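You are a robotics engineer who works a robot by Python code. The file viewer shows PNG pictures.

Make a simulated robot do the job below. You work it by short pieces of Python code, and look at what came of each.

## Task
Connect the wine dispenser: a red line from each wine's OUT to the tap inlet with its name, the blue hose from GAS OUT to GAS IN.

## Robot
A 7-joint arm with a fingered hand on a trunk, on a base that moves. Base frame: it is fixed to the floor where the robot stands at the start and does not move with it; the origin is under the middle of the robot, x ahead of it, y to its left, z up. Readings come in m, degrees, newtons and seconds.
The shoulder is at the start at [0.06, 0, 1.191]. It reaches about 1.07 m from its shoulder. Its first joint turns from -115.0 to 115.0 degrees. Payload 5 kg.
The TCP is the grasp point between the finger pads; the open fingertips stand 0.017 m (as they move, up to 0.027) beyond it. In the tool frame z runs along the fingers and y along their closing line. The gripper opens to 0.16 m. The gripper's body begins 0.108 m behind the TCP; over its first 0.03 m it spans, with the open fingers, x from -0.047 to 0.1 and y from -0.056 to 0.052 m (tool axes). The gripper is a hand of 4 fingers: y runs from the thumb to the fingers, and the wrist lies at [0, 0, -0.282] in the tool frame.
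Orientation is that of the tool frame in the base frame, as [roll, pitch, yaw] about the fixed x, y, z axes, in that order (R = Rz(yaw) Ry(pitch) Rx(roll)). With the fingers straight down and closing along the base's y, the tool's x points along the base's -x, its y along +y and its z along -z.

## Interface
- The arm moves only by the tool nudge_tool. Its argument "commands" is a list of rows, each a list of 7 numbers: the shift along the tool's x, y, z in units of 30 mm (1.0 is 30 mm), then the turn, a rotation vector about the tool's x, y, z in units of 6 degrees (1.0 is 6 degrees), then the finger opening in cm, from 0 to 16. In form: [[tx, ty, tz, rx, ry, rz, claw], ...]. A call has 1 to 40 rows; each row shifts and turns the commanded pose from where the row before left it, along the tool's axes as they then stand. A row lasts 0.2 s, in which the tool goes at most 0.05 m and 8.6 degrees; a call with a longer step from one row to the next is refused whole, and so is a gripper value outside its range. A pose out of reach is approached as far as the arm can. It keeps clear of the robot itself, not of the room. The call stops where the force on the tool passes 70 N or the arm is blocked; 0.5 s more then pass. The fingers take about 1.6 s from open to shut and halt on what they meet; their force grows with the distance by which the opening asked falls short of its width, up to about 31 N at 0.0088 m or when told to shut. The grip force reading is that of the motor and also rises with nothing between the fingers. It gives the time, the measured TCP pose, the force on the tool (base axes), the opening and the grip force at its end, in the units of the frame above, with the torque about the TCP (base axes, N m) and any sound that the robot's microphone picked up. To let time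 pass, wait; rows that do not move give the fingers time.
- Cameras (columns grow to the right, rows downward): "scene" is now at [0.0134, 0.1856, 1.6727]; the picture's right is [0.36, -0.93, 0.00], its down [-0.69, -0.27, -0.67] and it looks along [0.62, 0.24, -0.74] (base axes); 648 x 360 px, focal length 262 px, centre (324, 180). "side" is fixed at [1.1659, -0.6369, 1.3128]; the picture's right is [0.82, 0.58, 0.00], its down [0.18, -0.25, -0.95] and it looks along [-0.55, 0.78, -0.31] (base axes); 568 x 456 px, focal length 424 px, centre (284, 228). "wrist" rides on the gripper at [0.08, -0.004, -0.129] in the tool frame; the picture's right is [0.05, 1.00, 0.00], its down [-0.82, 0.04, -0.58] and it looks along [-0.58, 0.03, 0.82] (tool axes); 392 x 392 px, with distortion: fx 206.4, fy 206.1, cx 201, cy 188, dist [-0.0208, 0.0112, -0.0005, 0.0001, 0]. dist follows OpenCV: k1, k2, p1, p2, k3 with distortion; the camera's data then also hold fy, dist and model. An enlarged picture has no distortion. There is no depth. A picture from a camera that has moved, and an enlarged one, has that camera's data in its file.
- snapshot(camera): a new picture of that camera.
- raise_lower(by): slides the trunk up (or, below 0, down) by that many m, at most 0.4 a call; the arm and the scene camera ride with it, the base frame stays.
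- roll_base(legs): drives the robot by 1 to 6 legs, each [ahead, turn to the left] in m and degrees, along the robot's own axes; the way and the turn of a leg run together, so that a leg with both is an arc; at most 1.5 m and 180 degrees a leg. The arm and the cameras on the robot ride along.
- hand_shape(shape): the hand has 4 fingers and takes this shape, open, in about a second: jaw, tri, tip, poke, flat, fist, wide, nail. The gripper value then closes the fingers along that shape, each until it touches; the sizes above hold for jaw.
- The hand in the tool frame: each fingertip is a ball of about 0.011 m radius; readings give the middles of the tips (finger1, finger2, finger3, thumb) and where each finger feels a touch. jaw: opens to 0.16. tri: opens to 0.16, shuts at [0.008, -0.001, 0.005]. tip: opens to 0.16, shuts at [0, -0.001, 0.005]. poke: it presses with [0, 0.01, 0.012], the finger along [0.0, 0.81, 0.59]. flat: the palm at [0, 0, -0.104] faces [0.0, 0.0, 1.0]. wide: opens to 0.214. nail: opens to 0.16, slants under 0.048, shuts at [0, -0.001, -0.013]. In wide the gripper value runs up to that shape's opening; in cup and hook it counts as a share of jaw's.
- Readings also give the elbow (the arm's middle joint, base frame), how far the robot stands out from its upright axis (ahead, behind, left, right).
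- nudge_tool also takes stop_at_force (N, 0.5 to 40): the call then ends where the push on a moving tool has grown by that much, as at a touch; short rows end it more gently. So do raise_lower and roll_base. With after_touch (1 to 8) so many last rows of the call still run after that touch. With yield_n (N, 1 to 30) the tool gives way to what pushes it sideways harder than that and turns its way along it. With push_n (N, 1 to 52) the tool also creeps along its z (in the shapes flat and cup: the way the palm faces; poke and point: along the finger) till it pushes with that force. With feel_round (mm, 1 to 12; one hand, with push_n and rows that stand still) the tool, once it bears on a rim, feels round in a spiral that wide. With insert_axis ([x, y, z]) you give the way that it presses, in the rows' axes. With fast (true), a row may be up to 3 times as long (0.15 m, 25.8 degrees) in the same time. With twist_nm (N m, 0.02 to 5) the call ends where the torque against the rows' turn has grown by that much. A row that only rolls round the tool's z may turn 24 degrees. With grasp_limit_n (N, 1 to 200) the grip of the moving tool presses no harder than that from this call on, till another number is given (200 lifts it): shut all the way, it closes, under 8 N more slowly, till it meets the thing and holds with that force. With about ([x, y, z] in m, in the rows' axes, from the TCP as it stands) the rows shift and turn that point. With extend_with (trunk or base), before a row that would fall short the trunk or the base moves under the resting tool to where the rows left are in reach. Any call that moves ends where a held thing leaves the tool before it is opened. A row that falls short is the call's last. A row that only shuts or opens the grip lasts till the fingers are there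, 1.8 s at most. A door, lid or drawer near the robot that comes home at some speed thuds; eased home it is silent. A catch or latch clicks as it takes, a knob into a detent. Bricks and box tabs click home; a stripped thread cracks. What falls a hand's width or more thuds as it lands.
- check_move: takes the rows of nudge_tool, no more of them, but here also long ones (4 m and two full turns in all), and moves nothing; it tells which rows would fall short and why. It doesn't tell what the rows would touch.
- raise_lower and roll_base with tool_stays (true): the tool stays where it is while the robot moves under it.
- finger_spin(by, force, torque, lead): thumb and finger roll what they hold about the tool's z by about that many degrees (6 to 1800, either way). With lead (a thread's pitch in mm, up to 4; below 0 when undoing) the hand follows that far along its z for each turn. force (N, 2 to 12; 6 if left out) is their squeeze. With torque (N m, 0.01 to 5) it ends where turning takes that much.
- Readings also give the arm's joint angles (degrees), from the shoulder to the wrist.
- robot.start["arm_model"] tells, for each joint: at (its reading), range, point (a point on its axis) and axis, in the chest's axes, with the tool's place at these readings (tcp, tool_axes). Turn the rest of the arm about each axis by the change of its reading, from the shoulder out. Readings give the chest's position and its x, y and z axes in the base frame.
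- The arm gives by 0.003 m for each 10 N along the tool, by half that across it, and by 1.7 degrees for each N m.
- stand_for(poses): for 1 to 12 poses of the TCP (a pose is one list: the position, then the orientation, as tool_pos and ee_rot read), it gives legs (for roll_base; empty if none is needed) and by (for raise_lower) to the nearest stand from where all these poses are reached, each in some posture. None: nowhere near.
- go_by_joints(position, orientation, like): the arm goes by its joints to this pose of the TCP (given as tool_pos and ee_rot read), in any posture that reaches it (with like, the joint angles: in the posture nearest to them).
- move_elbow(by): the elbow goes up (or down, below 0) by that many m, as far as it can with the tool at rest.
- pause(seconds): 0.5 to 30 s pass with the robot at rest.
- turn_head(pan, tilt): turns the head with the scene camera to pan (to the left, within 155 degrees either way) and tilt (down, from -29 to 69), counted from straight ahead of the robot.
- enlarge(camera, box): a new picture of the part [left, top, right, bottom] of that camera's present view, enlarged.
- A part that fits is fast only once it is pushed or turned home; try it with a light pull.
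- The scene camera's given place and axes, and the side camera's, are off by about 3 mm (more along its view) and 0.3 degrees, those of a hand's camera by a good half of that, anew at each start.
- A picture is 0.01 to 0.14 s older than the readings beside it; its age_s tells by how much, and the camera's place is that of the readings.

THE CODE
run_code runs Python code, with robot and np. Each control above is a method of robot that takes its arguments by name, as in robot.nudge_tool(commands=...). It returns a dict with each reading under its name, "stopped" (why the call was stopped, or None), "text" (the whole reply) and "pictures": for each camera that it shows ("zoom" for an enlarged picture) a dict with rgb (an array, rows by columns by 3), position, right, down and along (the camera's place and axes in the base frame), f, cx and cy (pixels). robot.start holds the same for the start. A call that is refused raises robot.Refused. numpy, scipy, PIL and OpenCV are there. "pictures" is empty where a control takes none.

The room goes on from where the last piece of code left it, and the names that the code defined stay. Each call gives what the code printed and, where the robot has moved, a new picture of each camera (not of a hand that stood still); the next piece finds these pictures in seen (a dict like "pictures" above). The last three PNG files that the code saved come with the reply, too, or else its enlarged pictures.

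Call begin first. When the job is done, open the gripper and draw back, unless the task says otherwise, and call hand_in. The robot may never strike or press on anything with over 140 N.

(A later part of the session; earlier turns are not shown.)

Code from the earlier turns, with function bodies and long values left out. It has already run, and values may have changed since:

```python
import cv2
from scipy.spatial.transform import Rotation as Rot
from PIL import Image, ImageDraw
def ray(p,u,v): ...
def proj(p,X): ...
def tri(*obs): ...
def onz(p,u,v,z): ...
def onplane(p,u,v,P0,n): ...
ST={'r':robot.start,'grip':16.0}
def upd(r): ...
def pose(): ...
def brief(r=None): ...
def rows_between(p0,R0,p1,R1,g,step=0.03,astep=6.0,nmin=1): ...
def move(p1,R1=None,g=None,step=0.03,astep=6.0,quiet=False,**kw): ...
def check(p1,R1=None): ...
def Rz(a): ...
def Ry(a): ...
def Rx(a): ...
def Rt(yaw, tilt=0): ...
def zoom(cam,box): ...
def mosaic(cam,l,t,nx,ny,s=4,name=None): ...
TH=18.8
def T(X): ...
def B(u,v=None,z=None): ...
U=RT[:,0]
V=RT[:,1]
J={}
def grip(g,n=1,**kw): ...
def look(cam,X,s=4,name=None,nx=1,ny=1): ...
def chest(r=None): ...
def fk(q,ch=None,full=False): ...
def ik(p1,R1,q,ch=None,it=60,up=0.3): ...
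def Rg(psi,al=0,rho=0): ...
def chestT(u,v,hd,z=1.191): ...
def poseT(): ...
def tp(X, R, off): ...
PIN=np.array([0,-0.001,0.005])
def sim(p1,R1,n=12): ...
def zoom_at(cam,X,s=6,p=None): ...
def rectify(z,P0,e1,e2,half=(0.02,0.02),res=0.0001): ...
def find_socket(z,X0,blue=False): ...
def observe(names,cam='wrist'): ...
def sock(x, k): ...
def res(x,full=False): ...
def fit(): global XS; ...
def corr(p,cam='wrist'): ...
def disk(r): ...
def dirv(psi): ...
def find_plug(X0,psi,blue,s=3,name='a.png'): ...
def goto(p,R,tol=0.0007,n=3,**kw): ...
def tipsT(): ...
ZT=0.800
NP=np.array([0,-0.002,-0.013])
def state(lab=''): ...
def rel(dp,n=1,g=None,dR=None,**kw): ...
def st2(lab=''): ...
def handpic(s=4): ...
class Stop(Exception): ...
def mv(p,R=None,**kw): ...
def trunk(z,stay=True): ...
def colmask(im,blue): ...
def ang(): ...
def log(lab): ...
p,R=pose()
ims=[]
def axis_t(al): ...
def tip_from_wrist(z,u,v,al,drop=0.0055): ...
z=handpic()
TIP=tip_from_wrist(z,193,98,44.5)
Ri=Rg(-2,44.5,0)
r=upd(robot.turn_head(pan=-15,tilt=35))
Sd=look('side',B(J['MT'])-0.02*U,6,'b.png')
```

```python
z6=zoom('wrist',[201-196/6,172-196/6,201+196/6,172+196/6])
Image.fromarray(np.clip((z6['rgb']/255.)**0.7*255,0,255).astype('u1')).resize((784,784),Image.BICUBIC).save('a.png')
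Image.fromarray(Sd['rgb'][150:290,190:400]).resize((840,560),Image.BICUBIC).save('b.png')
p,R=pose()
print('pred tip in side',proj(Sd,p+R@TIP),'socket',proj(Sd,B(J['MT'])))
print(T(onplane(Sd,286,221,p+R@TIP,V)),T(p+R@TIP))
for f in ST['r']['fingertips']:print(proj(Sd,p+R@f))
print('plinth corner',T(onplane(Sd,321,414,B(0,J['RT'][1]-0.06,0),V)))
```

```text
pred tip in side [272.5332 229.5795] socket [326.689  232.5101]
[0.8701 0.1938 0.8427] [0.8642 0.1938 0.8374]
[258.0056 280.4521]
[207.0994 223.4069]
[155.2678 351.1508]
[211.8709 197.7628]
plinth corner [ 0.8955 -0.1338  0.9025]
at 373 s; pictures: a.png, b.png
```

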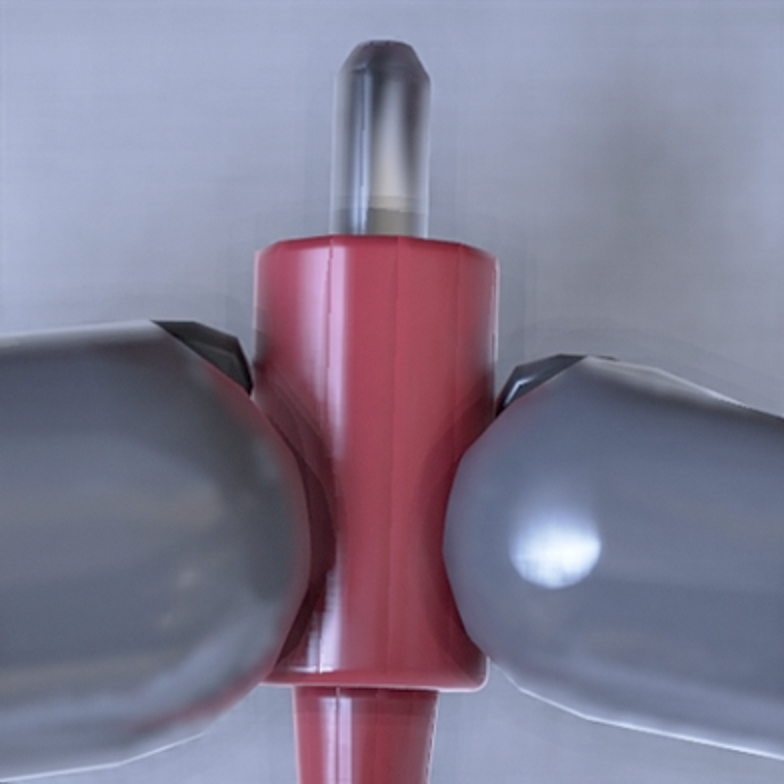

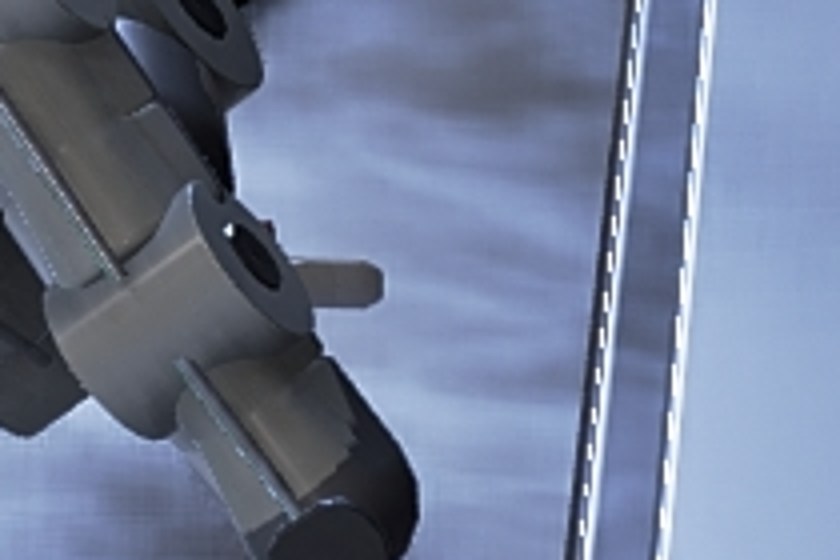

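```python
ZS=0.838
def see_socket(k,name=None):
    z=corr(zoom_at('wrist',B(J[k]),4));blue=k[0]=='G'
    m=colmask(z['rgb'],blue)
    # ring pixels -> panel plane, fit circle to outer boundary
    X0=B(J[k]);o,d=ray(z,*proj(z,X0))
    im,_=rectify(z,X0,-V,U,(0.022,0.014),0.0001)
    im=im[::-1].copy();m=cv2.morphologyEx(colmask(im,blue),cv2.MORPH_CLOSE,disk(3))
    if name:Image.fromarray(z['rgb']).save(name)
    cs,_=cv2.findContours(m,cv2.RETR_EXTERNAL,cv2.CHAIN_APPROX_NONE)
    cs=[c for c in cs if len(c)>150 and c[:,0,1].max()<275]
    if not cs:print('no ring');return None
    pts=cv2.convexHull(np.vstack(cs))[:,0,:].astype(float)
    mm=np.zeros_like(m);cv2.fillConvexPoly(mm,pts.astype('i4'),1);c=max(cv2.findContours(mm,cv2.RETR_EXTERNAL,cv2.CHAIN_APPROX_NONE)[0],key=len)
    (cx,cy),(a,b),an=cv2.fitEllipse(c)
    Xs=X0+(cx*0.0001-0.022)*(-V)+(0.014-cy*0.0001)*U
    print('socket',k,T(Xs),'ellipse',round(a/10,1),round(b/10,1));return Xs
al=39.5;TIP=TIP+0.0025*np.array([np.sin(np.radians(44.5)),0,-np.cos(np.radians(44.5))]);print(TIP)
Ri=Rg(-1.5,al,0)
r=goto(tp(B(J['MT'])-0.018*U,Ri,TIP),Ri,step=0.004,astep=2,n=2)
Xs=see_socket('MT')
def tipT():
    p,R=pose();return T(p+R@TIP)
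def ilog(lab=''):
    r=ST['r'];print(lab,'tip-sock',np.round((tipT()-T(Xs))*1000,1),'F',np.round(T(r.get('mean force',r['ft_force'])),1),'M',np.round(T(r['wrist_torque']),2),'gf',r['gripper_force'],'op',r['opening'],'sp',r['fingertips'][0][1:],ang())
ilog()
r=goto(tp(Xs-0.012*U,Ri,TIP),Ri,step=0.003,n=2);ilog()
for i in range(3):
    r=rel(0.003*U,2);r=upd(robot.pause(seconds=0.5));ilog(i)
Wz=look('wrist',Xs-0.005*U,5,'a.png');Sd=look('side',Xs-0.02*U,6,'b.png')
```

```text
[ 0.0196 -0.0017  0.011 ]
goto err [-1.5  0.1  0.5] 0.44 [-3.3, 21.5, -20.7, 92.2, 20.8, 37.0, 47.5] [1.3, -0.2, -0.5]
socket MT [0.8894 0.1955 0.8378] ellipse 12.1 28.6
 tip-sock [-19.6   0.9   0.5] F [ 1.2 -0.6 -0.5] M [ 0.05 -0.01 -0.02] gf 7.8 op 0.0063 sp [0.0955, 0.0039] [([-1.3, -7.9, 3.8], 27), ([-0.4, 8.2, 5.3], 33)]
goto err [-0.1 -0.6 -0.2] 0.22 [-3.2, 22.4, -20.7, 91.0, 20.7, 37.1, 47.6] [0.1, 0.5, -1.1]
 tip-sock [-12.1  -0.7  -0.2] F [ 0.3  0.4 -1.1] M [-0.02  0.01 -0.02] gf 8.2 op 0.0062 sp [0.095, 0.0056] [([-0.9, -8.1, 4.5], 30), ([-0.7, 8.2, 6.3], 38)]
0 tip-sock [-9.7  0.4  0.6] F [-3.5  0.8 -0.8] M [ 0.01 -0.06 -0.3 ] gf 17.6 op 0.0055 sp [0.095, 0.0043] [([1.0, -8.4, 6.8], 39), ([0.8, 7.9, 8.6], 48)]
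1 tip-sock [-8.5  0.3 -0.5] F [-8.5  2.6 -0.3] M [-0.04 -0.14 -0.81] gf 18.4 op 0.0048 sp [0.095, 0.0043] [([-0.4, -7.9, 6.4], 39), ([1.6, 8.0, 8.0], 46)]
2 tip-sock [-6.3  0.8  0.9] F [-12.6   3.7  -1.2] M [ 0.07 -0.14 -1.19] gf 18.4 op 0.0048 sp [0.095, 0.0043] [([0.1, -8.3, 6.3], 37), ([0.5, 8.6, 9.0], 46)]
at 381 s; pictures: scene, wrist, side, a.png, b.png
```

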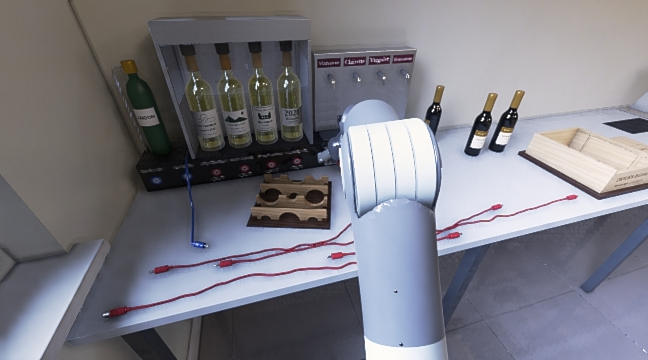

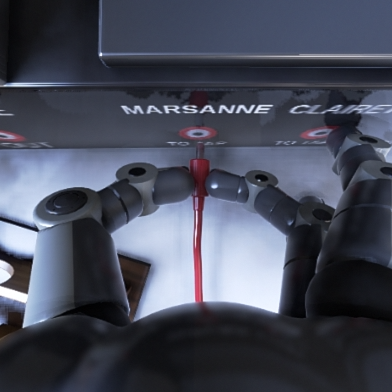

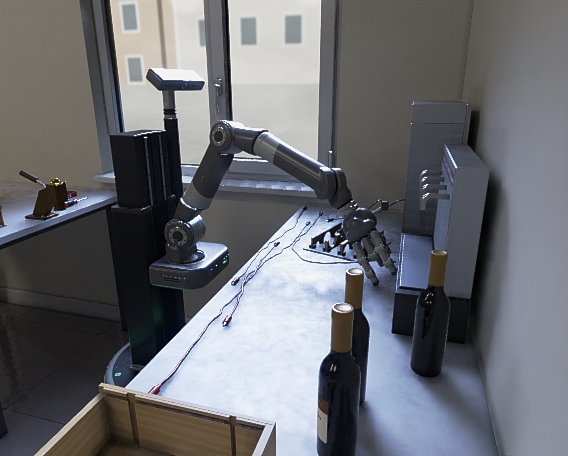

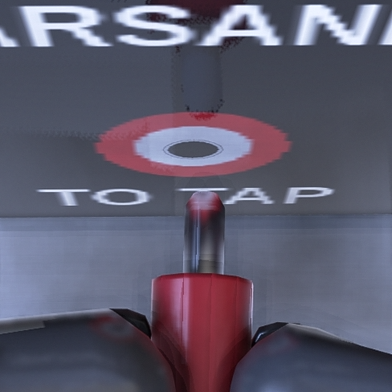

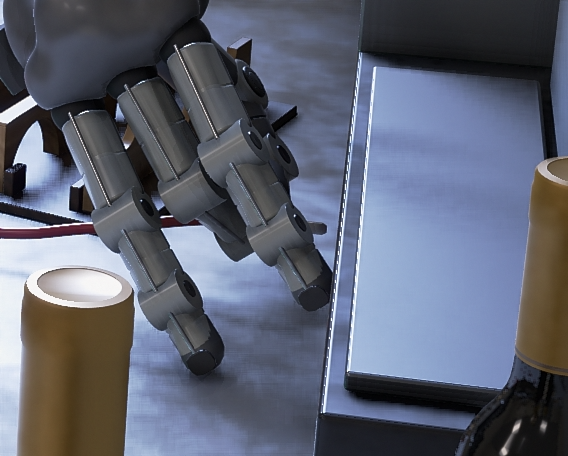

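```python
r=rel(-0.010*U,2,grasp_limit_n=12);ilog('back')
z6=zoom('wrist',[201-196/6,172-196/6,201+196/6,172+196/6])
Image.fromarray(np.clip((z6['rgb']/255.)**0.7*255,0,255).astype('u1')).resize((784,784),Image.BICUBIC).save('a.png')
Sd=look('side',Xs-0.02*U,6)
Image.fromarray(Sd['rgb'][150:290,190:400]).resize((840,560),Image.BICUBIC).save('b.png')
p,R=pose();print('pred',(proj(Sd,p+R@TIP+0.006*U+[0,0,0.0025])-[190,150])*4)
```

```text
back tip-sock [-11.4  -1.3  -1.3] F [-0.4 -0.4 -0.4] M [-0.01  0.01 -0.01] gf 5.3 op 0.0051 sp [0.0942, 0.0052] [([-1.0, -7.0, 5.0], 36), ([-1.8, 8.9, 6.0], 35)]
pred [500.891  320.6544]
at 382 s; pictures: scene, wrist, side, a.png, b.png
```

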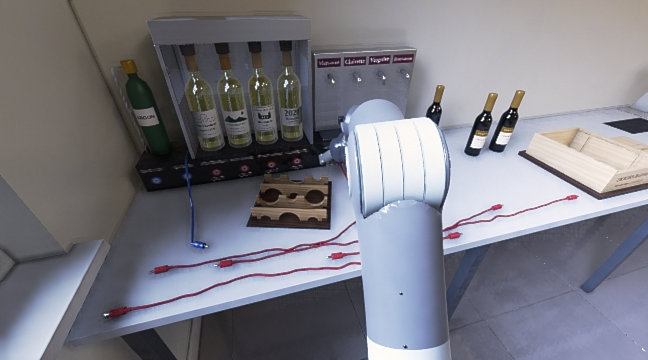

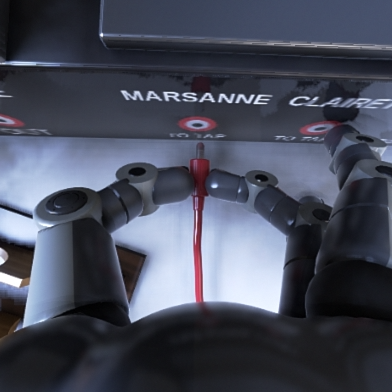

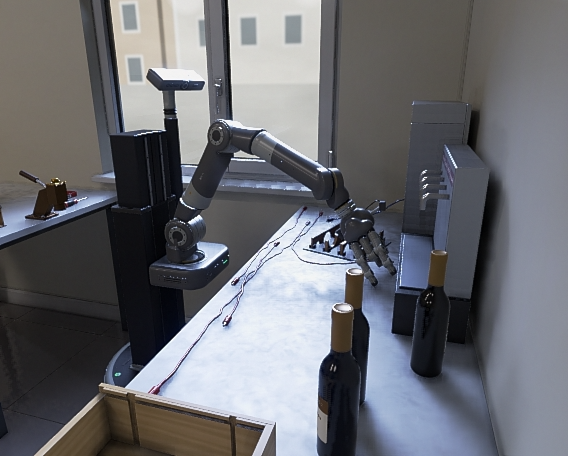

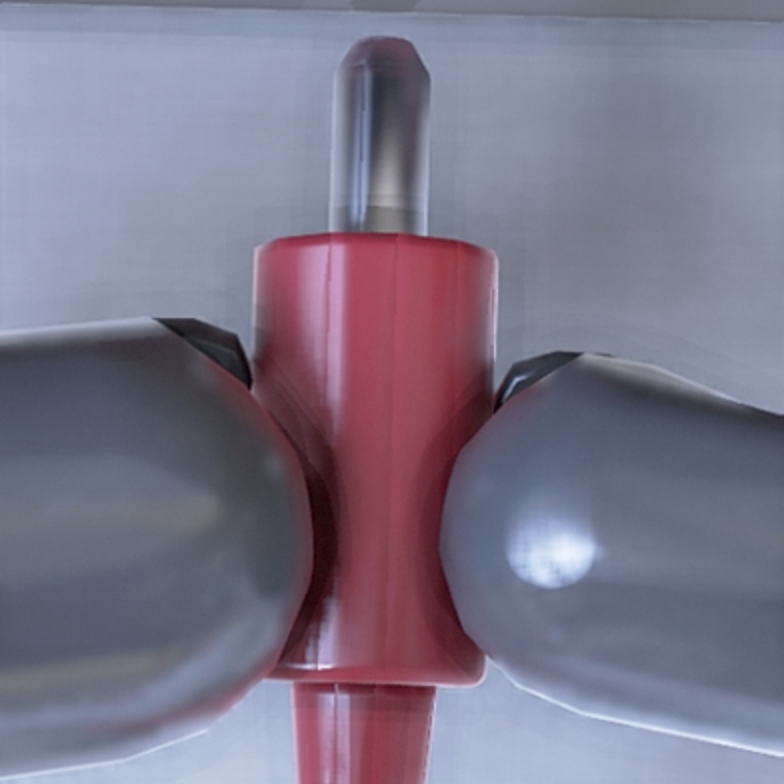

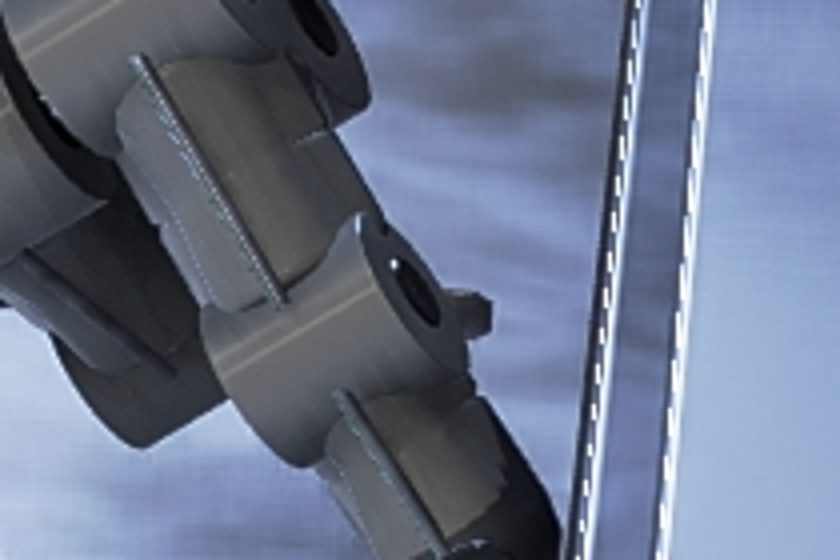

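```python
z=handpic(6);TIP2=None
Ri=Rg(-10.5,38.5,0)
r=goto(tp(Xs-0.011*U,Ri,TIP),Ri,step=0.004,astep=2,n=1);ilog()
r=goto(tp(Xs-0.004*U,Ri,TIP),Ri,step=0.003,n=2);ilog()
Wz=corr(look('wrist',Xs-0.004*U,6));Image.fromarray(Wz['rgb']).resize((784,784),Image.BICUBIC).save('a.png')
p,R=pose();print('tip px',proj(Wz,p+R@TIP)*2,'sock px',proj(Wz,Xs)*2)
Sd=look('side',Xs-0.02*U,6)
Image.fromarray(Sd['rgb'][150:290,190:400]).resize((840,560),Image.BICUBIC).save('b.png')
print('pred',(proj(Sd,p+R@TIP+0.006*U+[0,0,0.0025])-[190,150])*4)
```

```text
goto err [ 0.6  0.3 -0.6] 0.09 [-12.6, 23.7, -29.0, 90.5, 13.2, 36.2, 65.0] [-0.5, -0.3, -0.5]
 tip-sock [-10.5   0.3  -0.6] F [-0.6 -0.1 -0.5] M [ 0.01  0.03 -0.02] gf 5.4 op 0.0053 sp [0.0974, 0.0031] [([-0.7, -8.3, 7.9], 44), ([-0.5, 8.2, 10.7], 53)]
goto err [-2.   1.2  1.5] 0.48 [-12.8, 24.4, -29.3, 89.4, 12.6, 36.7, 65.3] [0.2, 0.0, 0.3]
 tip-sock [-6.   1.2  1.5] F [ 0.2 -0.1  0.3] M [-0.03  0.02  0.04] gf 5.4 op 0.0053 sp [0.0974, 0.0031] [([0.6, -7.7, 8.9], 49), ([0.0, 8.5, 10.6], 51)]
tip px [378.835  381.1286] sock px [384.0001 287.3993]
pred [550.2797 295.8703]
at 386 s; pictures: scene, wrist, side, a.png, b.png
```

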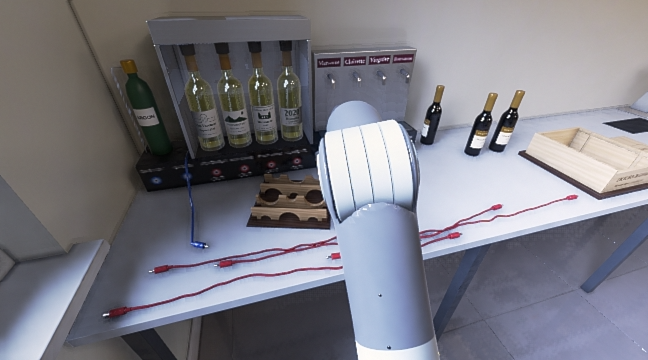

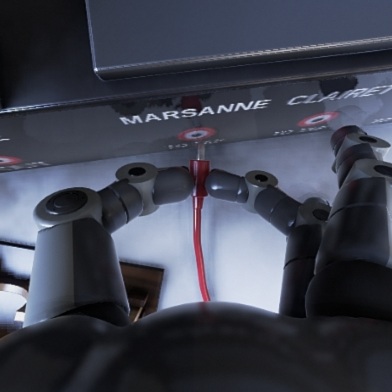

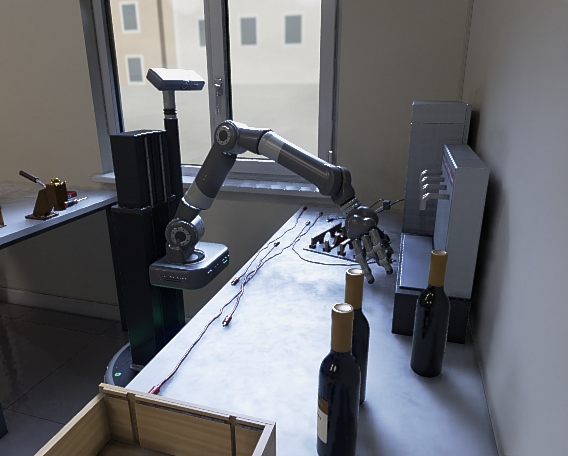

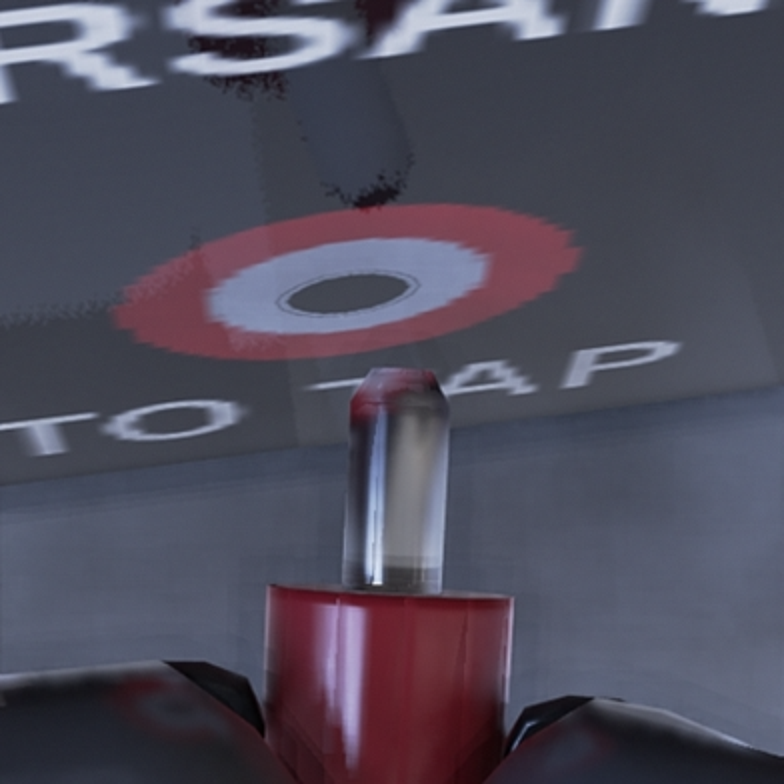

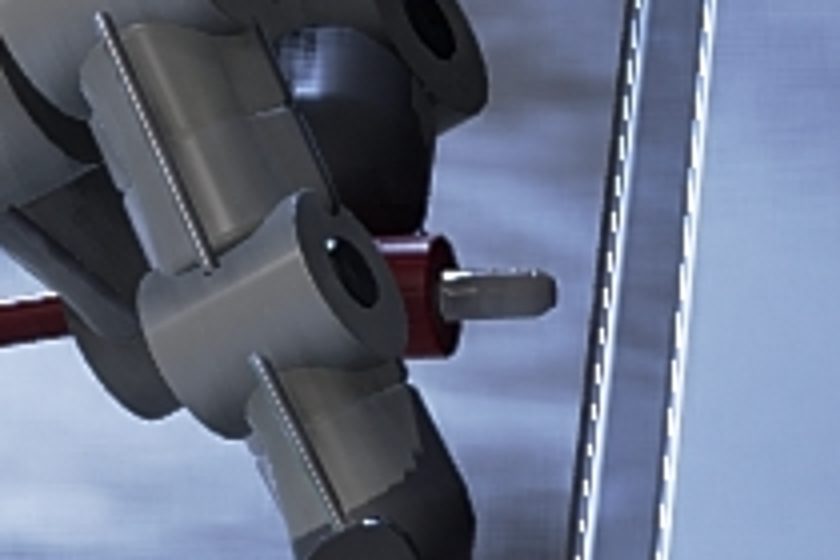

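```python
def relabout(pt_t,dp,drot_base,n=2,**kw):
    p,R=pose();c=p+R@pt_t;dR=Rot.from_rotvec(np.radians(drot_base)).as_matrix()
    R1=dR@R;p1=c+np.array(dp)-R1@pt_t
    rows=rows_between(p,R,p1,R1,ST['grip'],0.01,3,n)
    r=upd(robot.nudge_tool(commands=rows,**kw))
    if r['stopped']:print('STOP',r['stopped'])
    return r
def pics(Xc,s=6):
    global Wz,Sd
    Wz=corr(look('wrist',Xc,s));a=cv2.resize(Wz['rgb'],(588,588),interpolation=cv2.INTER_CUBIC)
    Sd=look('side',Xc+0.006*U+[0,0,0.0025],6);c=proj(Sd,Xc+0.006*U+[0,0,0.0025]).astype(int)
    b=cv2.resize(Sd['rgb'][c[1]-73:c[1]+74,c[0]-100:c[0]+47],(588,588),interpolation=cv2.INTER_CUBIC)
    q=(proj(Sd,Xs+0.006*U+[0,0,0.0025])-[c[0]-100,c[1]-73])*4
    b=b.copy();cv2.drawMarker(b,(int(q[0]),int(q[1])),(0,255,0),cv2.MARKER_CROSS,24,1)
    Image.fromarray(np.clip((np.hstack([a,b])/255.)**0.75*255,0,255).astype('u1')).save('a.png')
lat=dirv(-10.5+90)
r=relabout(TIP,0.0026*V+0.002*U+[0,0,-0.0012],lat*8.5);ilog()
pics(Xs-0.004*U)
```

```text
tip-sock [-4.   1.3 -0.3] F [ 0.5 -0.5 -0.2] M [ 0.01 -0.01 -0.02] gf 5.5 op 0.0053 sp [0.0974, 0.0031] [([-0.1, -7.8, 7.9], 45), ([0.1, 8.5, 10.9], 52)]
at 388 s; pictures: scene, wrist, side, a.png
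```

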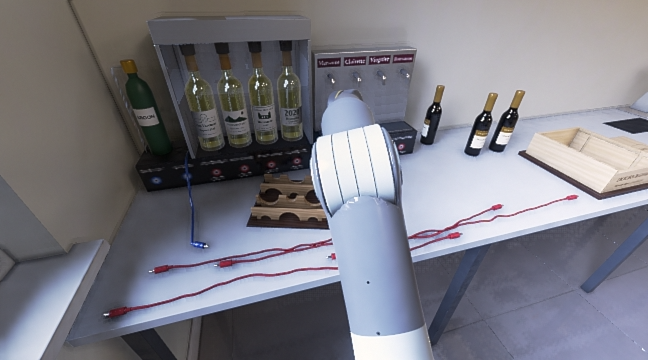

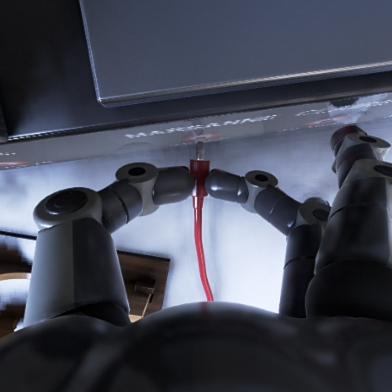

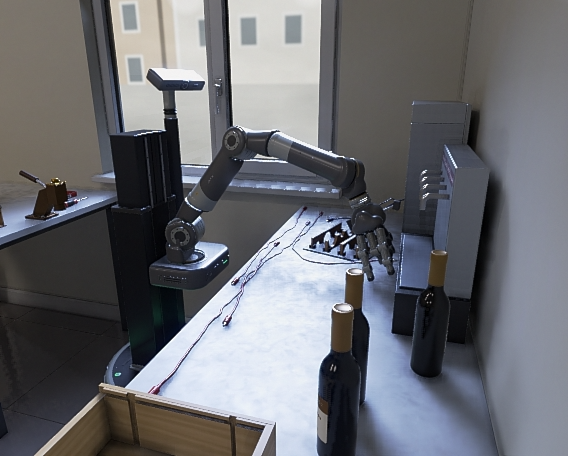

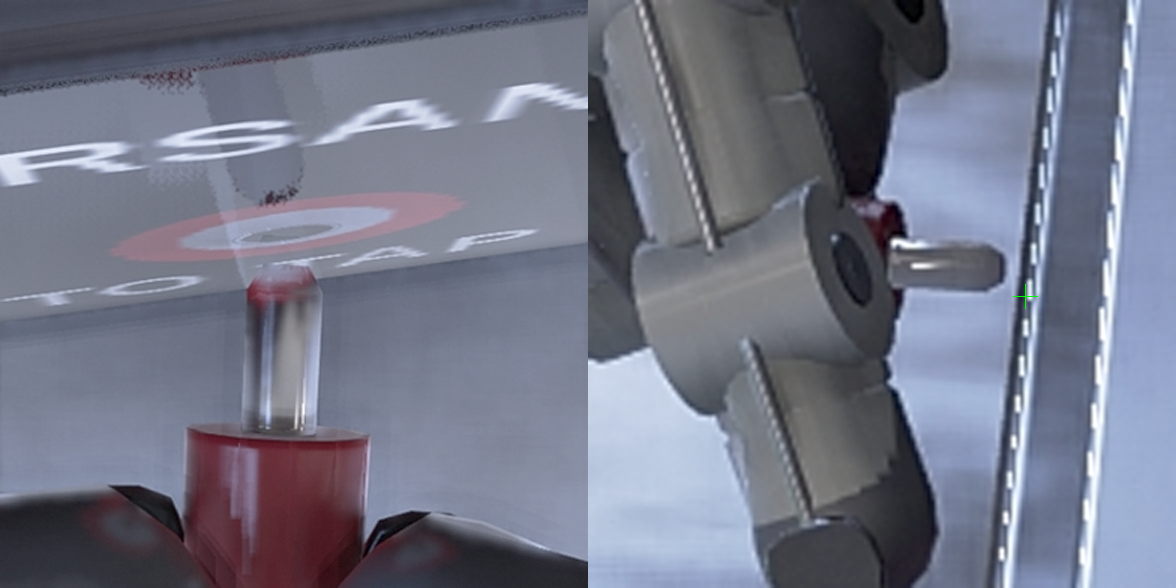

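```python
r=rel(np.array([0,0,-0.003]),1);ilog()
r=rel(0.009*dirv(-5),6,stop_at_force=3);ilog()
pics(Xs-0.004*U)
```

```text
tip-sock [-3.6  0.7 -4.3] F [ 1.1  0.1 -1. ] M [-0.02 -0.   -0.02] gf 6.1 op 0.0053 sp [0.0974, 0.0031] [([-0.4, -8.3, 8.3], 45), ([0.9, 8.0, 10.8], 54)]
 tip-sock [ 4.6  0.5 -3.5] F [-0.9  0.   0.4] M [ 0.04 -0.01 -0.13] gf 8.4 op 0.0003 sp [0.1008, 0.0022] ('no touch', [[0.0372, 0.0976, 0.0075], None, None, None])
at 390 s; pictures: scene, wrist, side, a.png
```

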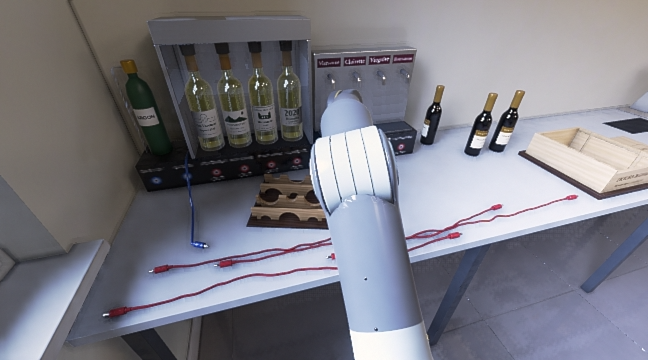

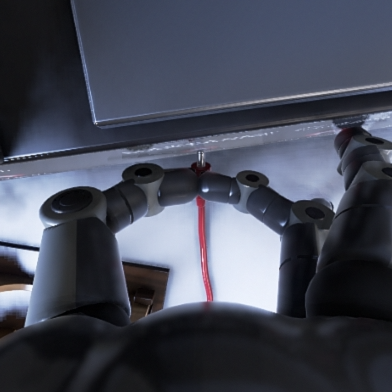

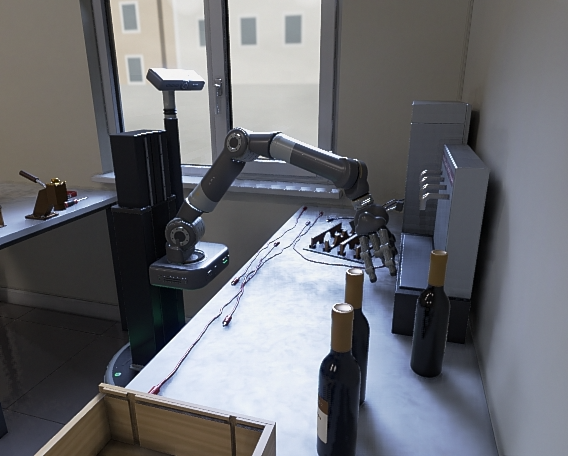

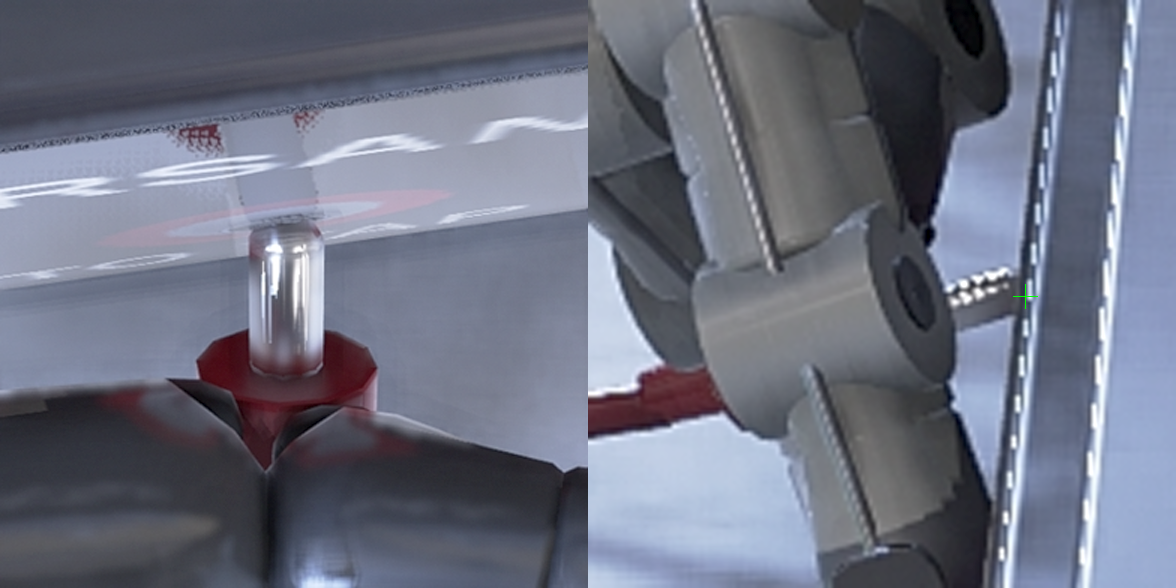

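```python
r=rel(np.array([0,0,0.012])-0.006*U,3)
r=rel(np.array([0,0,0.05])-0.03*U,4,g=3.0)
r=upd(robot.hand_shape(shape='tip'));r=grip(3.2,grasp_limit_n=200)
mv(tp(Xs-0.04*U+[0,0,0.04],Rg(0,52,3),PIN),Rg(0,52,3),step=0.015,astep=4);brief()
pics(Xs-0.015*U,4)
Sc=look('scene',Xs-0.02*U,6,'c.png');Sd2=look('side',Xs-0.06*U,5,'b.png')
```

```text
STOP stopped in row 3: the held thing left the tool; the commanded pose is now the measured one
{'stopped': None, 'tool_pos': [0.7371, 0.4573, 0.8806], 'ee_rot': [175.2, -52.0, 22.4], 'ft_force': [-0.1, 0.3, 0.2], 'wrist_torque': [0.01, 0.0, -0.05], 'opening': 0.0315, 'gripper_force': 0.1, 'joint angles': [2.4, 14.0, -13.0, 101.4, 38.7, 20.6, 32.9], 'elbow': [0.1507, 0.3802, 1.1865]}
at 398 s; pictures: scene, wrist, side, a.png, c.png, b.png
```

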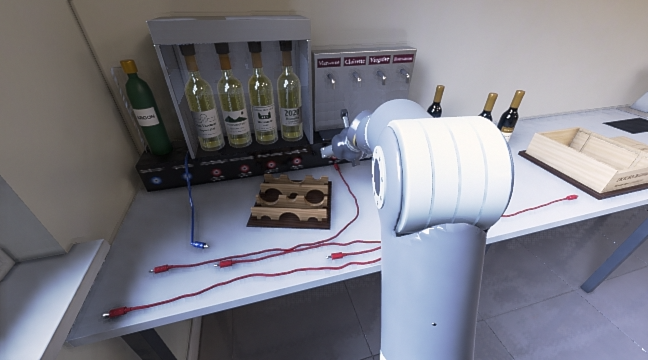

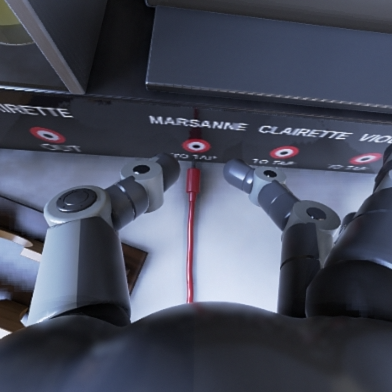

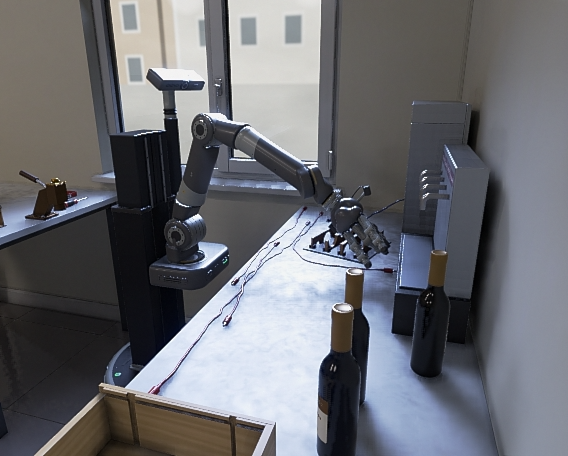

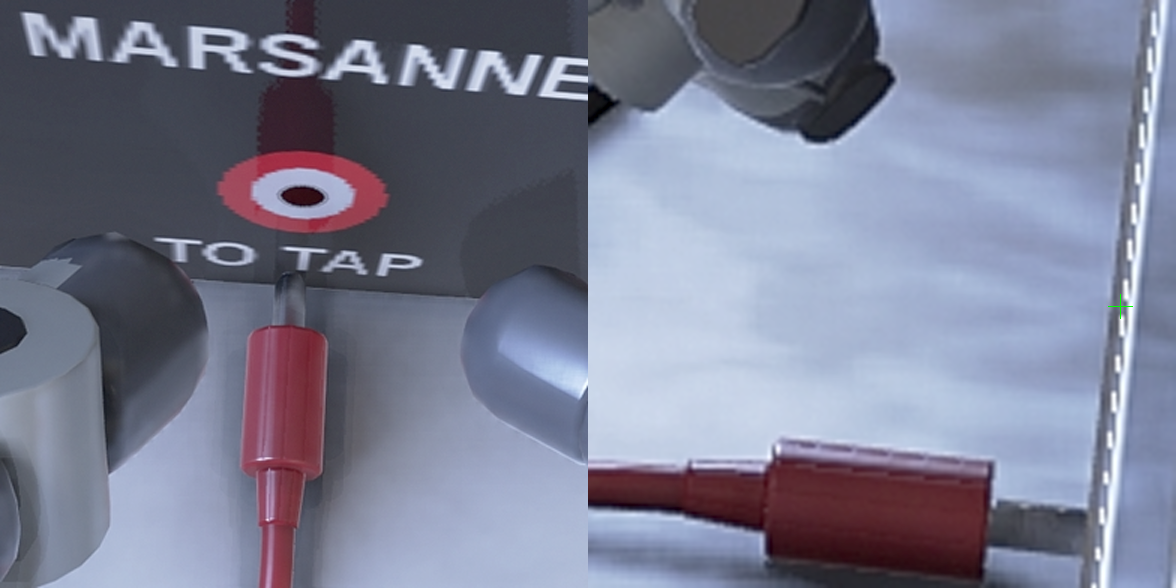

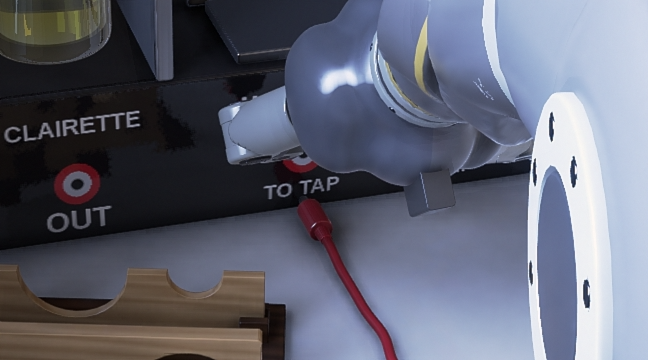

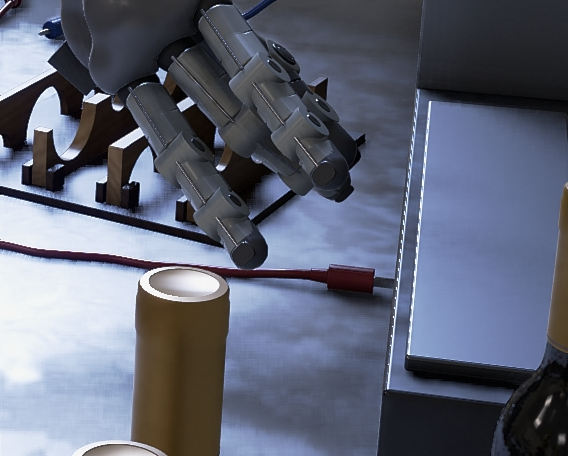

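```python
def Rb_(psi,al=0,rho=0):
    return Rz(TH+psi)@Rx(rho)@Ry(-al)@np.diag([-1.,1,-1])
X,ps=find_plug(B(0.863,0.197,0.8072),0,False)
poses={}
for k in ['GO','GI','VO','MO','RO','CO','MT','CT','VT','RT']:
    poses[k]=(B(J[k])-0.03*U,Rb_(7,16,50 if k=='GO' else 20))
for k,(u,v,ps_) in dict(AR=(.80,.08,0),AL=(.55,.70,90),BL=(.53,.575,90),CL=(.485,.317,90),DL=(.47,.777,90),BR=(.52,-.19,-90),CR=(.5,-.455,-90),DR=(.465,0,-90),blue=(.62,.66,-120)).items():
    poses[k]=(B(u,v,.80),Rb_(ps_,16,0))
for zc in [1.05,1.2]:
  ch=chestT(0.075,0.327,-0.3,zc)
  for nm,(Xp,Rr) in poses.items():
    s=''
    for sd in ([0,30,0,90,-30,70,-120],[0,30,0,90,30,-70,120]):
        sd=np.array(sd,float);sd[0]=-np.degrees(np.arctan2(T(Xp)[1]-0.327,T(Xp)[0]-0.135))
        q,e,a=ik(Xp,Rr,sd,ch);s+=f'{np.round(q).astype(int)} {e:.3f} {a:.1f} | '
    print(zc,nm,s)
```

```text
plug [0.8627 0.1949 0.8072] psi 0.2 w 14.9 len 29.2
1.05 GO [ -20   63    0   60   52   53 -128] 0.000 0.0 | [-21  63   0  60 -99 -53  80] 0.000 0.0 | 
1.05 GI [-23  56   0  61   7  51 -98] 0.000 0.0 | [ -23   56   -1   61 -145  -51  109] 0.000 0.0 | 
1.05 VO [ -16   51    0   70   12   49 -108] 0.000 0.0 | [ -16   51   -1   70 -141  -49   97] 0.000 0.0 | 
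1.05 MO [  -8   48    0   75   16   50 -118] 0.000 0.0 | [  -8   48   -1   75 -138  -50   87] 0.000 0.0 | 
1.05 RO [   0   47    0   77   16   53 -128] 0.000 0.0 | [  -1   47   -1   77 -135  -53   80] 0.000 0.0 | 
1.05 CO [   8   48    0   75   15   58 -136] 0.000 0.0 | [ 38  62  55  75 164 -58 111] 0.001 0.2 | 
1.05 MT [  19   54    0   65   11   68 -147] 0.000 0.0 | [ 47  69  61  65 164 -70 104] 0.001 0.3 | 
1.05 CT [  26   60    0   53    5   79 -153] 0.000 0.0 | [ 50  75  65  53 164 -82 100] 0.002 0.3 | 
1.05 VT [  32   74    0   26   -4   97 -160] 0.000 0.0 | [  29   87   79    2  164 -116   91] 0.056 8.2 | 
1.05 RT [  38   76   13   21  -17   99 -162] 0.048 1.5 | [  47   81   58   21  163 -107   91] 0.114 19.2 | 
1.05 AR [  23   46    0   83   -1   42 -131] 0.000 0.0 | [ 43  51  31  83 164 -45  97] 0.001 0.2 | 
1.05 AL [ -33   32    4  110   13   35 -172] 0.000 0.1 | [ -2  40  42 110 164 -36  64] 0.001 0.3 | 
1.05 BL [  -2   26   25  125    2   29 -172] 0.000 0.7 | [ 19  34  49 125 164 -31  52] 0.001 0.3 | 
1.05 CL [  73   37   66  137  -42   40 -172] 0.000 1.3 | [ 69  32  61 137 164 -37  19] 0.006 2.2 | 
1.05 DL [ -48   31    0  112   16   31 -160] 0.000 0.0 | [-18  37  37 112 164 -31  75] 0.000 0.2 | 
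1.05 BR [ 48  40   0  95 -29  40 -44] 0.000 0.0 | [ 54  40   7  95 164 -41 162] 0.000 0.1 | 
1.05 CR [ 62  78   1  21 -31  78 -82] 0.012 0.7 | [ 68  80  30  20 163 -82 148] 0.019 1.9 | 
1.05 DR [ 37  22   0 128 -40  27 -14] 0.000 0.0 | [   3   27  -38  128 -164  -24  140] 0.000 0.1 | 
1.05 blue [-38  49   0  77 -30  81  47] 0.000 0.0 | [-38  49   0  77 -30  81  48] 0.000 0.0 | 
1.2 GO [ -20   79    0   50   60   50 -137] 0.000 0.0 | [-21  79   0  50 -93 -50  70] 0.000 0.0 | 
1.2 GI [ -23   69    0   59   16   39 -101] 0.000 0.0 | [ -23   69   -1   59 -142  -40   98] 0.000 0.0 | 
1.2 VO [ -15   65    0   68   23   37 -114] 0.000 0.0 | [ -16   65   -2   68 -135  -38   84] 0.000 0.0 | 
1.2 MO [  -8   62    0   73   27   38 -125] 0.000 0.0 | [  -9   62   -2   73 -131  -39   73] 0.000 0.0 | 
1.2 RO [   0   61    0   75   27   41 -135] 0.000 0.0 | [  -1   61   -2   75 -129  -42   65] 0.000 0.0 | 
1.2 CO [   8   62    0   73   25   46 -142] 0.000 0.0 | [ 32  71  43  73 164 -43 100] 0.000 0.0 | 
1.2 MT [  19   67    0   63   18   57 -151] 0.000 0.0 | [ 43  78  49  63 164 -56  92] 0.000 0.1 | 
1.2 CT [  26   73    0   50   12   68 -155] 0.000 0.0 | [ 46  84  55  50 164 -69  88] 0.000 0.1 | 
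1.2 VT [  32   92    0   12   -1   92 -160] 0.000 0.0 | [ 37  96  68  12 164 -93  83] 0.000 0.0 | 
1.2 RT [  36   96   12    2  -17  100 -165] 0.055 1.8 | [ 46  92  53  20 163 -94  80] 0.113 16.2 | 
1.2 AR [  23   61    1   80    5   29 -131] 0.000 0.0 | [ 35  63  20  80 164 -30  89] 0.000 0.0 | 
1.2 AL [ -27   51   10  107   17   17 -172] 0.000 0.0 | [-16  53  24 107 164 -17  53] 0.000 0.0 | 
1.2 BL [  -6   47   19  122    6    9 -172] 0.000 0.0 | [ -2  49  24 122 164  -9  37] 0.000 0.0 | 
1.2 CL [  42   47   28  133  -35   12 -172] 0.000 0.0 | [ 39  46  25 133 164 -11   2] 0.000 0.0 | 
1.2 DL [ -39   50   11  109   14   12 -154] 0.000 0.0 | [-32  52  19 109 164 -12  64] 0.000 0.0 | 
1.2 BR [ 47  56  -2  92 -30  25 -33] 0.000 0.0 | [ 49  56   1  92 155 -26 166] 0.000 0.0 | 
1.2 CR [ 62  97   0   4 -28  76 -82] 0.021 1.1 | [ 67  90  23  20 162 -68 144] 0.035 2.7 | 
1.2 DR [ 20  46 -18 125 -11   2 -22] 0.000 0.0 | [  16   47  -22  125 -129   -4  100] 0.000 0.0 | 
1.2 blue [-38  64   0  74 -25  67  53] 0.000 0.0 | [-37  64   1  74 -26  68  54] 0.000 0.0 |
at 398 s; pictures: a.png
```

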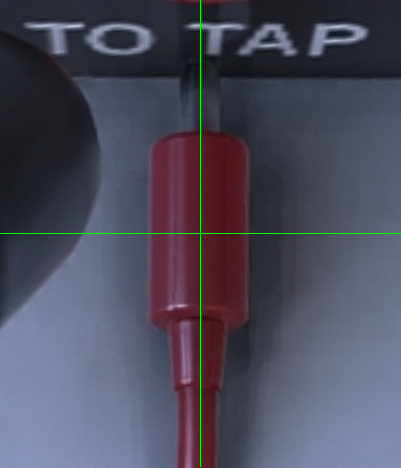

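```python
mv(tp(X-0.05*U+[0,0,0.09],Rg(0,35),NP),Rg(0,35),step=0.02)
r=upd(robot.hand_shape(shape='nail'));r=grip(2.6)
def descend(Fz=4.0,maxd=0.012):
    r=rel([0,0,-0.004],2)
    for i in range(int(maxd/0.001)):
        t=r.get('touch') or [None]*4
        if (t[1] or t[3]) and r['ft_force'][2]>Fz:break
        if r['ft_force'][2]>14:break
        r=rel([0,0,-0.001],1)
    state('down');return r
Rp=Rg(ps-3,30,1.5);G=X-0.005*dirv(ps)
r=goto(tp([G[0],G[1],0.835],Rp,NP),Rp,step=0.015,n=1)
X,ps=find_plug(X,ps,False);G=X-0.005*dirv(ps)
r=goto(tp([G[0],G[1],0.819],Rp,NP),Rp,step=0.005,n=2);state()
descend()
r=grip(0,grasp_limit_n=4);log('shut')
r=rel(-0.012*U+[0,0,0.006],2);log('lift')
Image.fromarray(handpic()['rgb']).save('b.png')
```

```text
goto err [-1.2  1.1  1.3] 0.1 [-6.1, 29.2, -25.2, 79.4, 8.9, 53.1, 52.7] [-0.7, -0.4, -0.7]
plug [0.8671 0.1965 0.8072] psi -0.0 w 14.5 len 18.4
goto err [ 0.2 -1.   0.1] 0.32 [-6.2, 30.5, -25.0, 79.9, 9.9, 50.7, 53.5] [-1.0, -1.2, 2.7]
 F [-1.0, -1.2, 2.7] op 0.0259 gf 0.0 z [39.  19.1  9.3 20.2] tips [-0.0002, 0.0224, -0.0123] [0.0005, -0.0255, -0.0148] touch [[0.0377, 0.1246, -0.0104], None, [-0.0353, 0.1243, -0.0068], None]
down F [-3.1, 0.4, 8.4] op 0.0258 gf 0.1 z [35.6 14.3  8.  13.8] tips [-0.0002, 0.0224, -0.0123] [0.0001, -0.0255, -0.0143] touch [[0.0387, 0.1236, -0.0095], None, [-0.0335, 0.1259, -0.009], [-0.0087, -0.0252, -0.0017]]
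shut t 413.8 op 0.0086 gf 4.0 F [-3.0, -1.4, 7.7] [15.7 14.6] [([-2.5, -8.6, 3.3], 26), ([-1.9, 10.4, 2.8], 18)]
lift t 414.7 op 0.0078 gf 4.4 F [2.4, -1.0, 5.2] [17.4 16.5] [([-2.5, -7.3, 3.4], 30), ([-1.0, 10.9, 3.8], 20)]
at 415 s; pictures: scene, wrist, side, a.png, b.png
```

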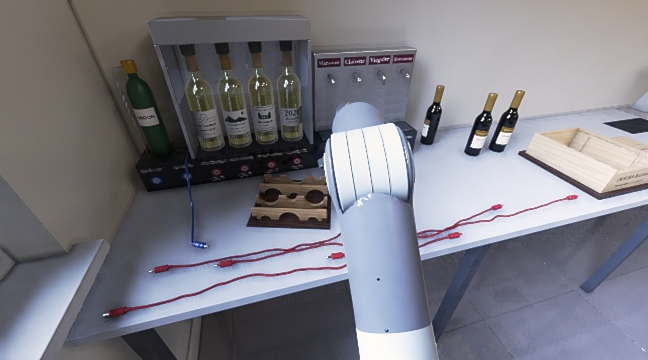

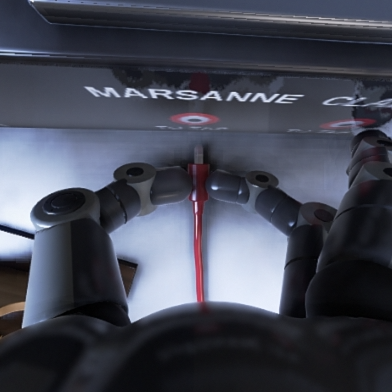

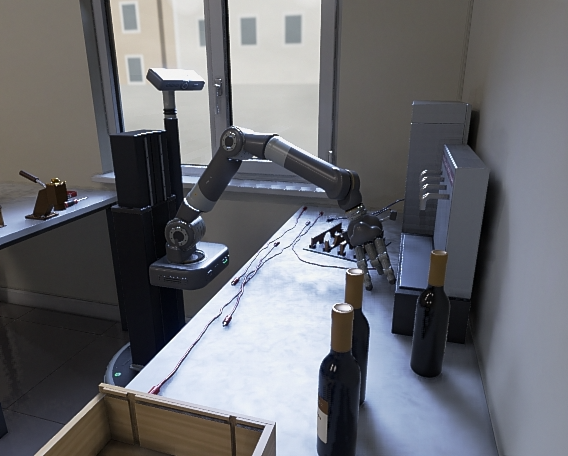

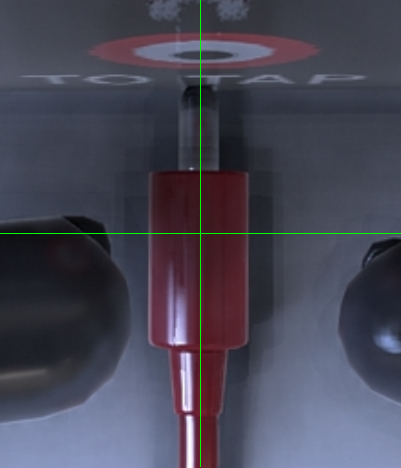

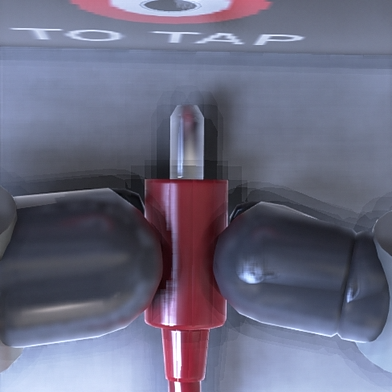

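```python
r=rel(-0.01*U+[0,0,0.012],2)
Rp=Rg(-12,30,3)
mv(tp(B(0.795,0.085,0.826),Rp,NP),Rp,step=0.015);log('there')
r=rel([0,0,-0.012],3);log('down')
r=grip(2.6)
r=rel([0,0,0.05],3)
X,ps=find_plug(B(0.80,0.085,0.8072),-12,False)
mv(B(0.72,0.09,0.95),Rg(0,0));trunk(1.05);brief()
for a_ in [45,90,135,180]:
    mv(B(0.72,0.09,0.95),Rg(a_,0))
brief()
```

```text
err mm [  6.9 109.7   1.3] deg 8.63
{'stopped': 'stopped in row 3: the held thing left the tool; the commanded pose is now the measured one', 'tool_pos': [0.7389, 0.4446, 0.8162], 'ee_rot': [177.4, -30.0, 16.7], 'ft_force': [-0.2, -1.5, 2.5], 'wrist_torque': [-0.22, 0.02, -0.01], 'opening': 0.002, 'gripper_force': 3.7, 'joint angles': [-6.5, 26.6, -25.7, 84.6, 9.1, 49.6, 52.9], 'elbow': [0.2161, 0.4213, 1.15]}
Traceback (most recent call last):
  File "code62", line 4, in <module>
    mv(tp(B(0.795,0.085,0.826),Rp,NP),Rp,step=0.015);log('there')
    ~~^^^^^^^^^^^^^^^^^^^^^^^^^^^^^^^^^^^^^^^^^^^^^^
  File "code46", line 5, in mv
    if r['stopped']:raise Stop(r['stopped'])
                    ^^^^^^^^^^^^^^^^^^^^^^^^
Stop: stopped in row 3: the held thing left the tool; the commanded pose is now the measured one
at 416 s; pictures: scene, wrist, side
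```

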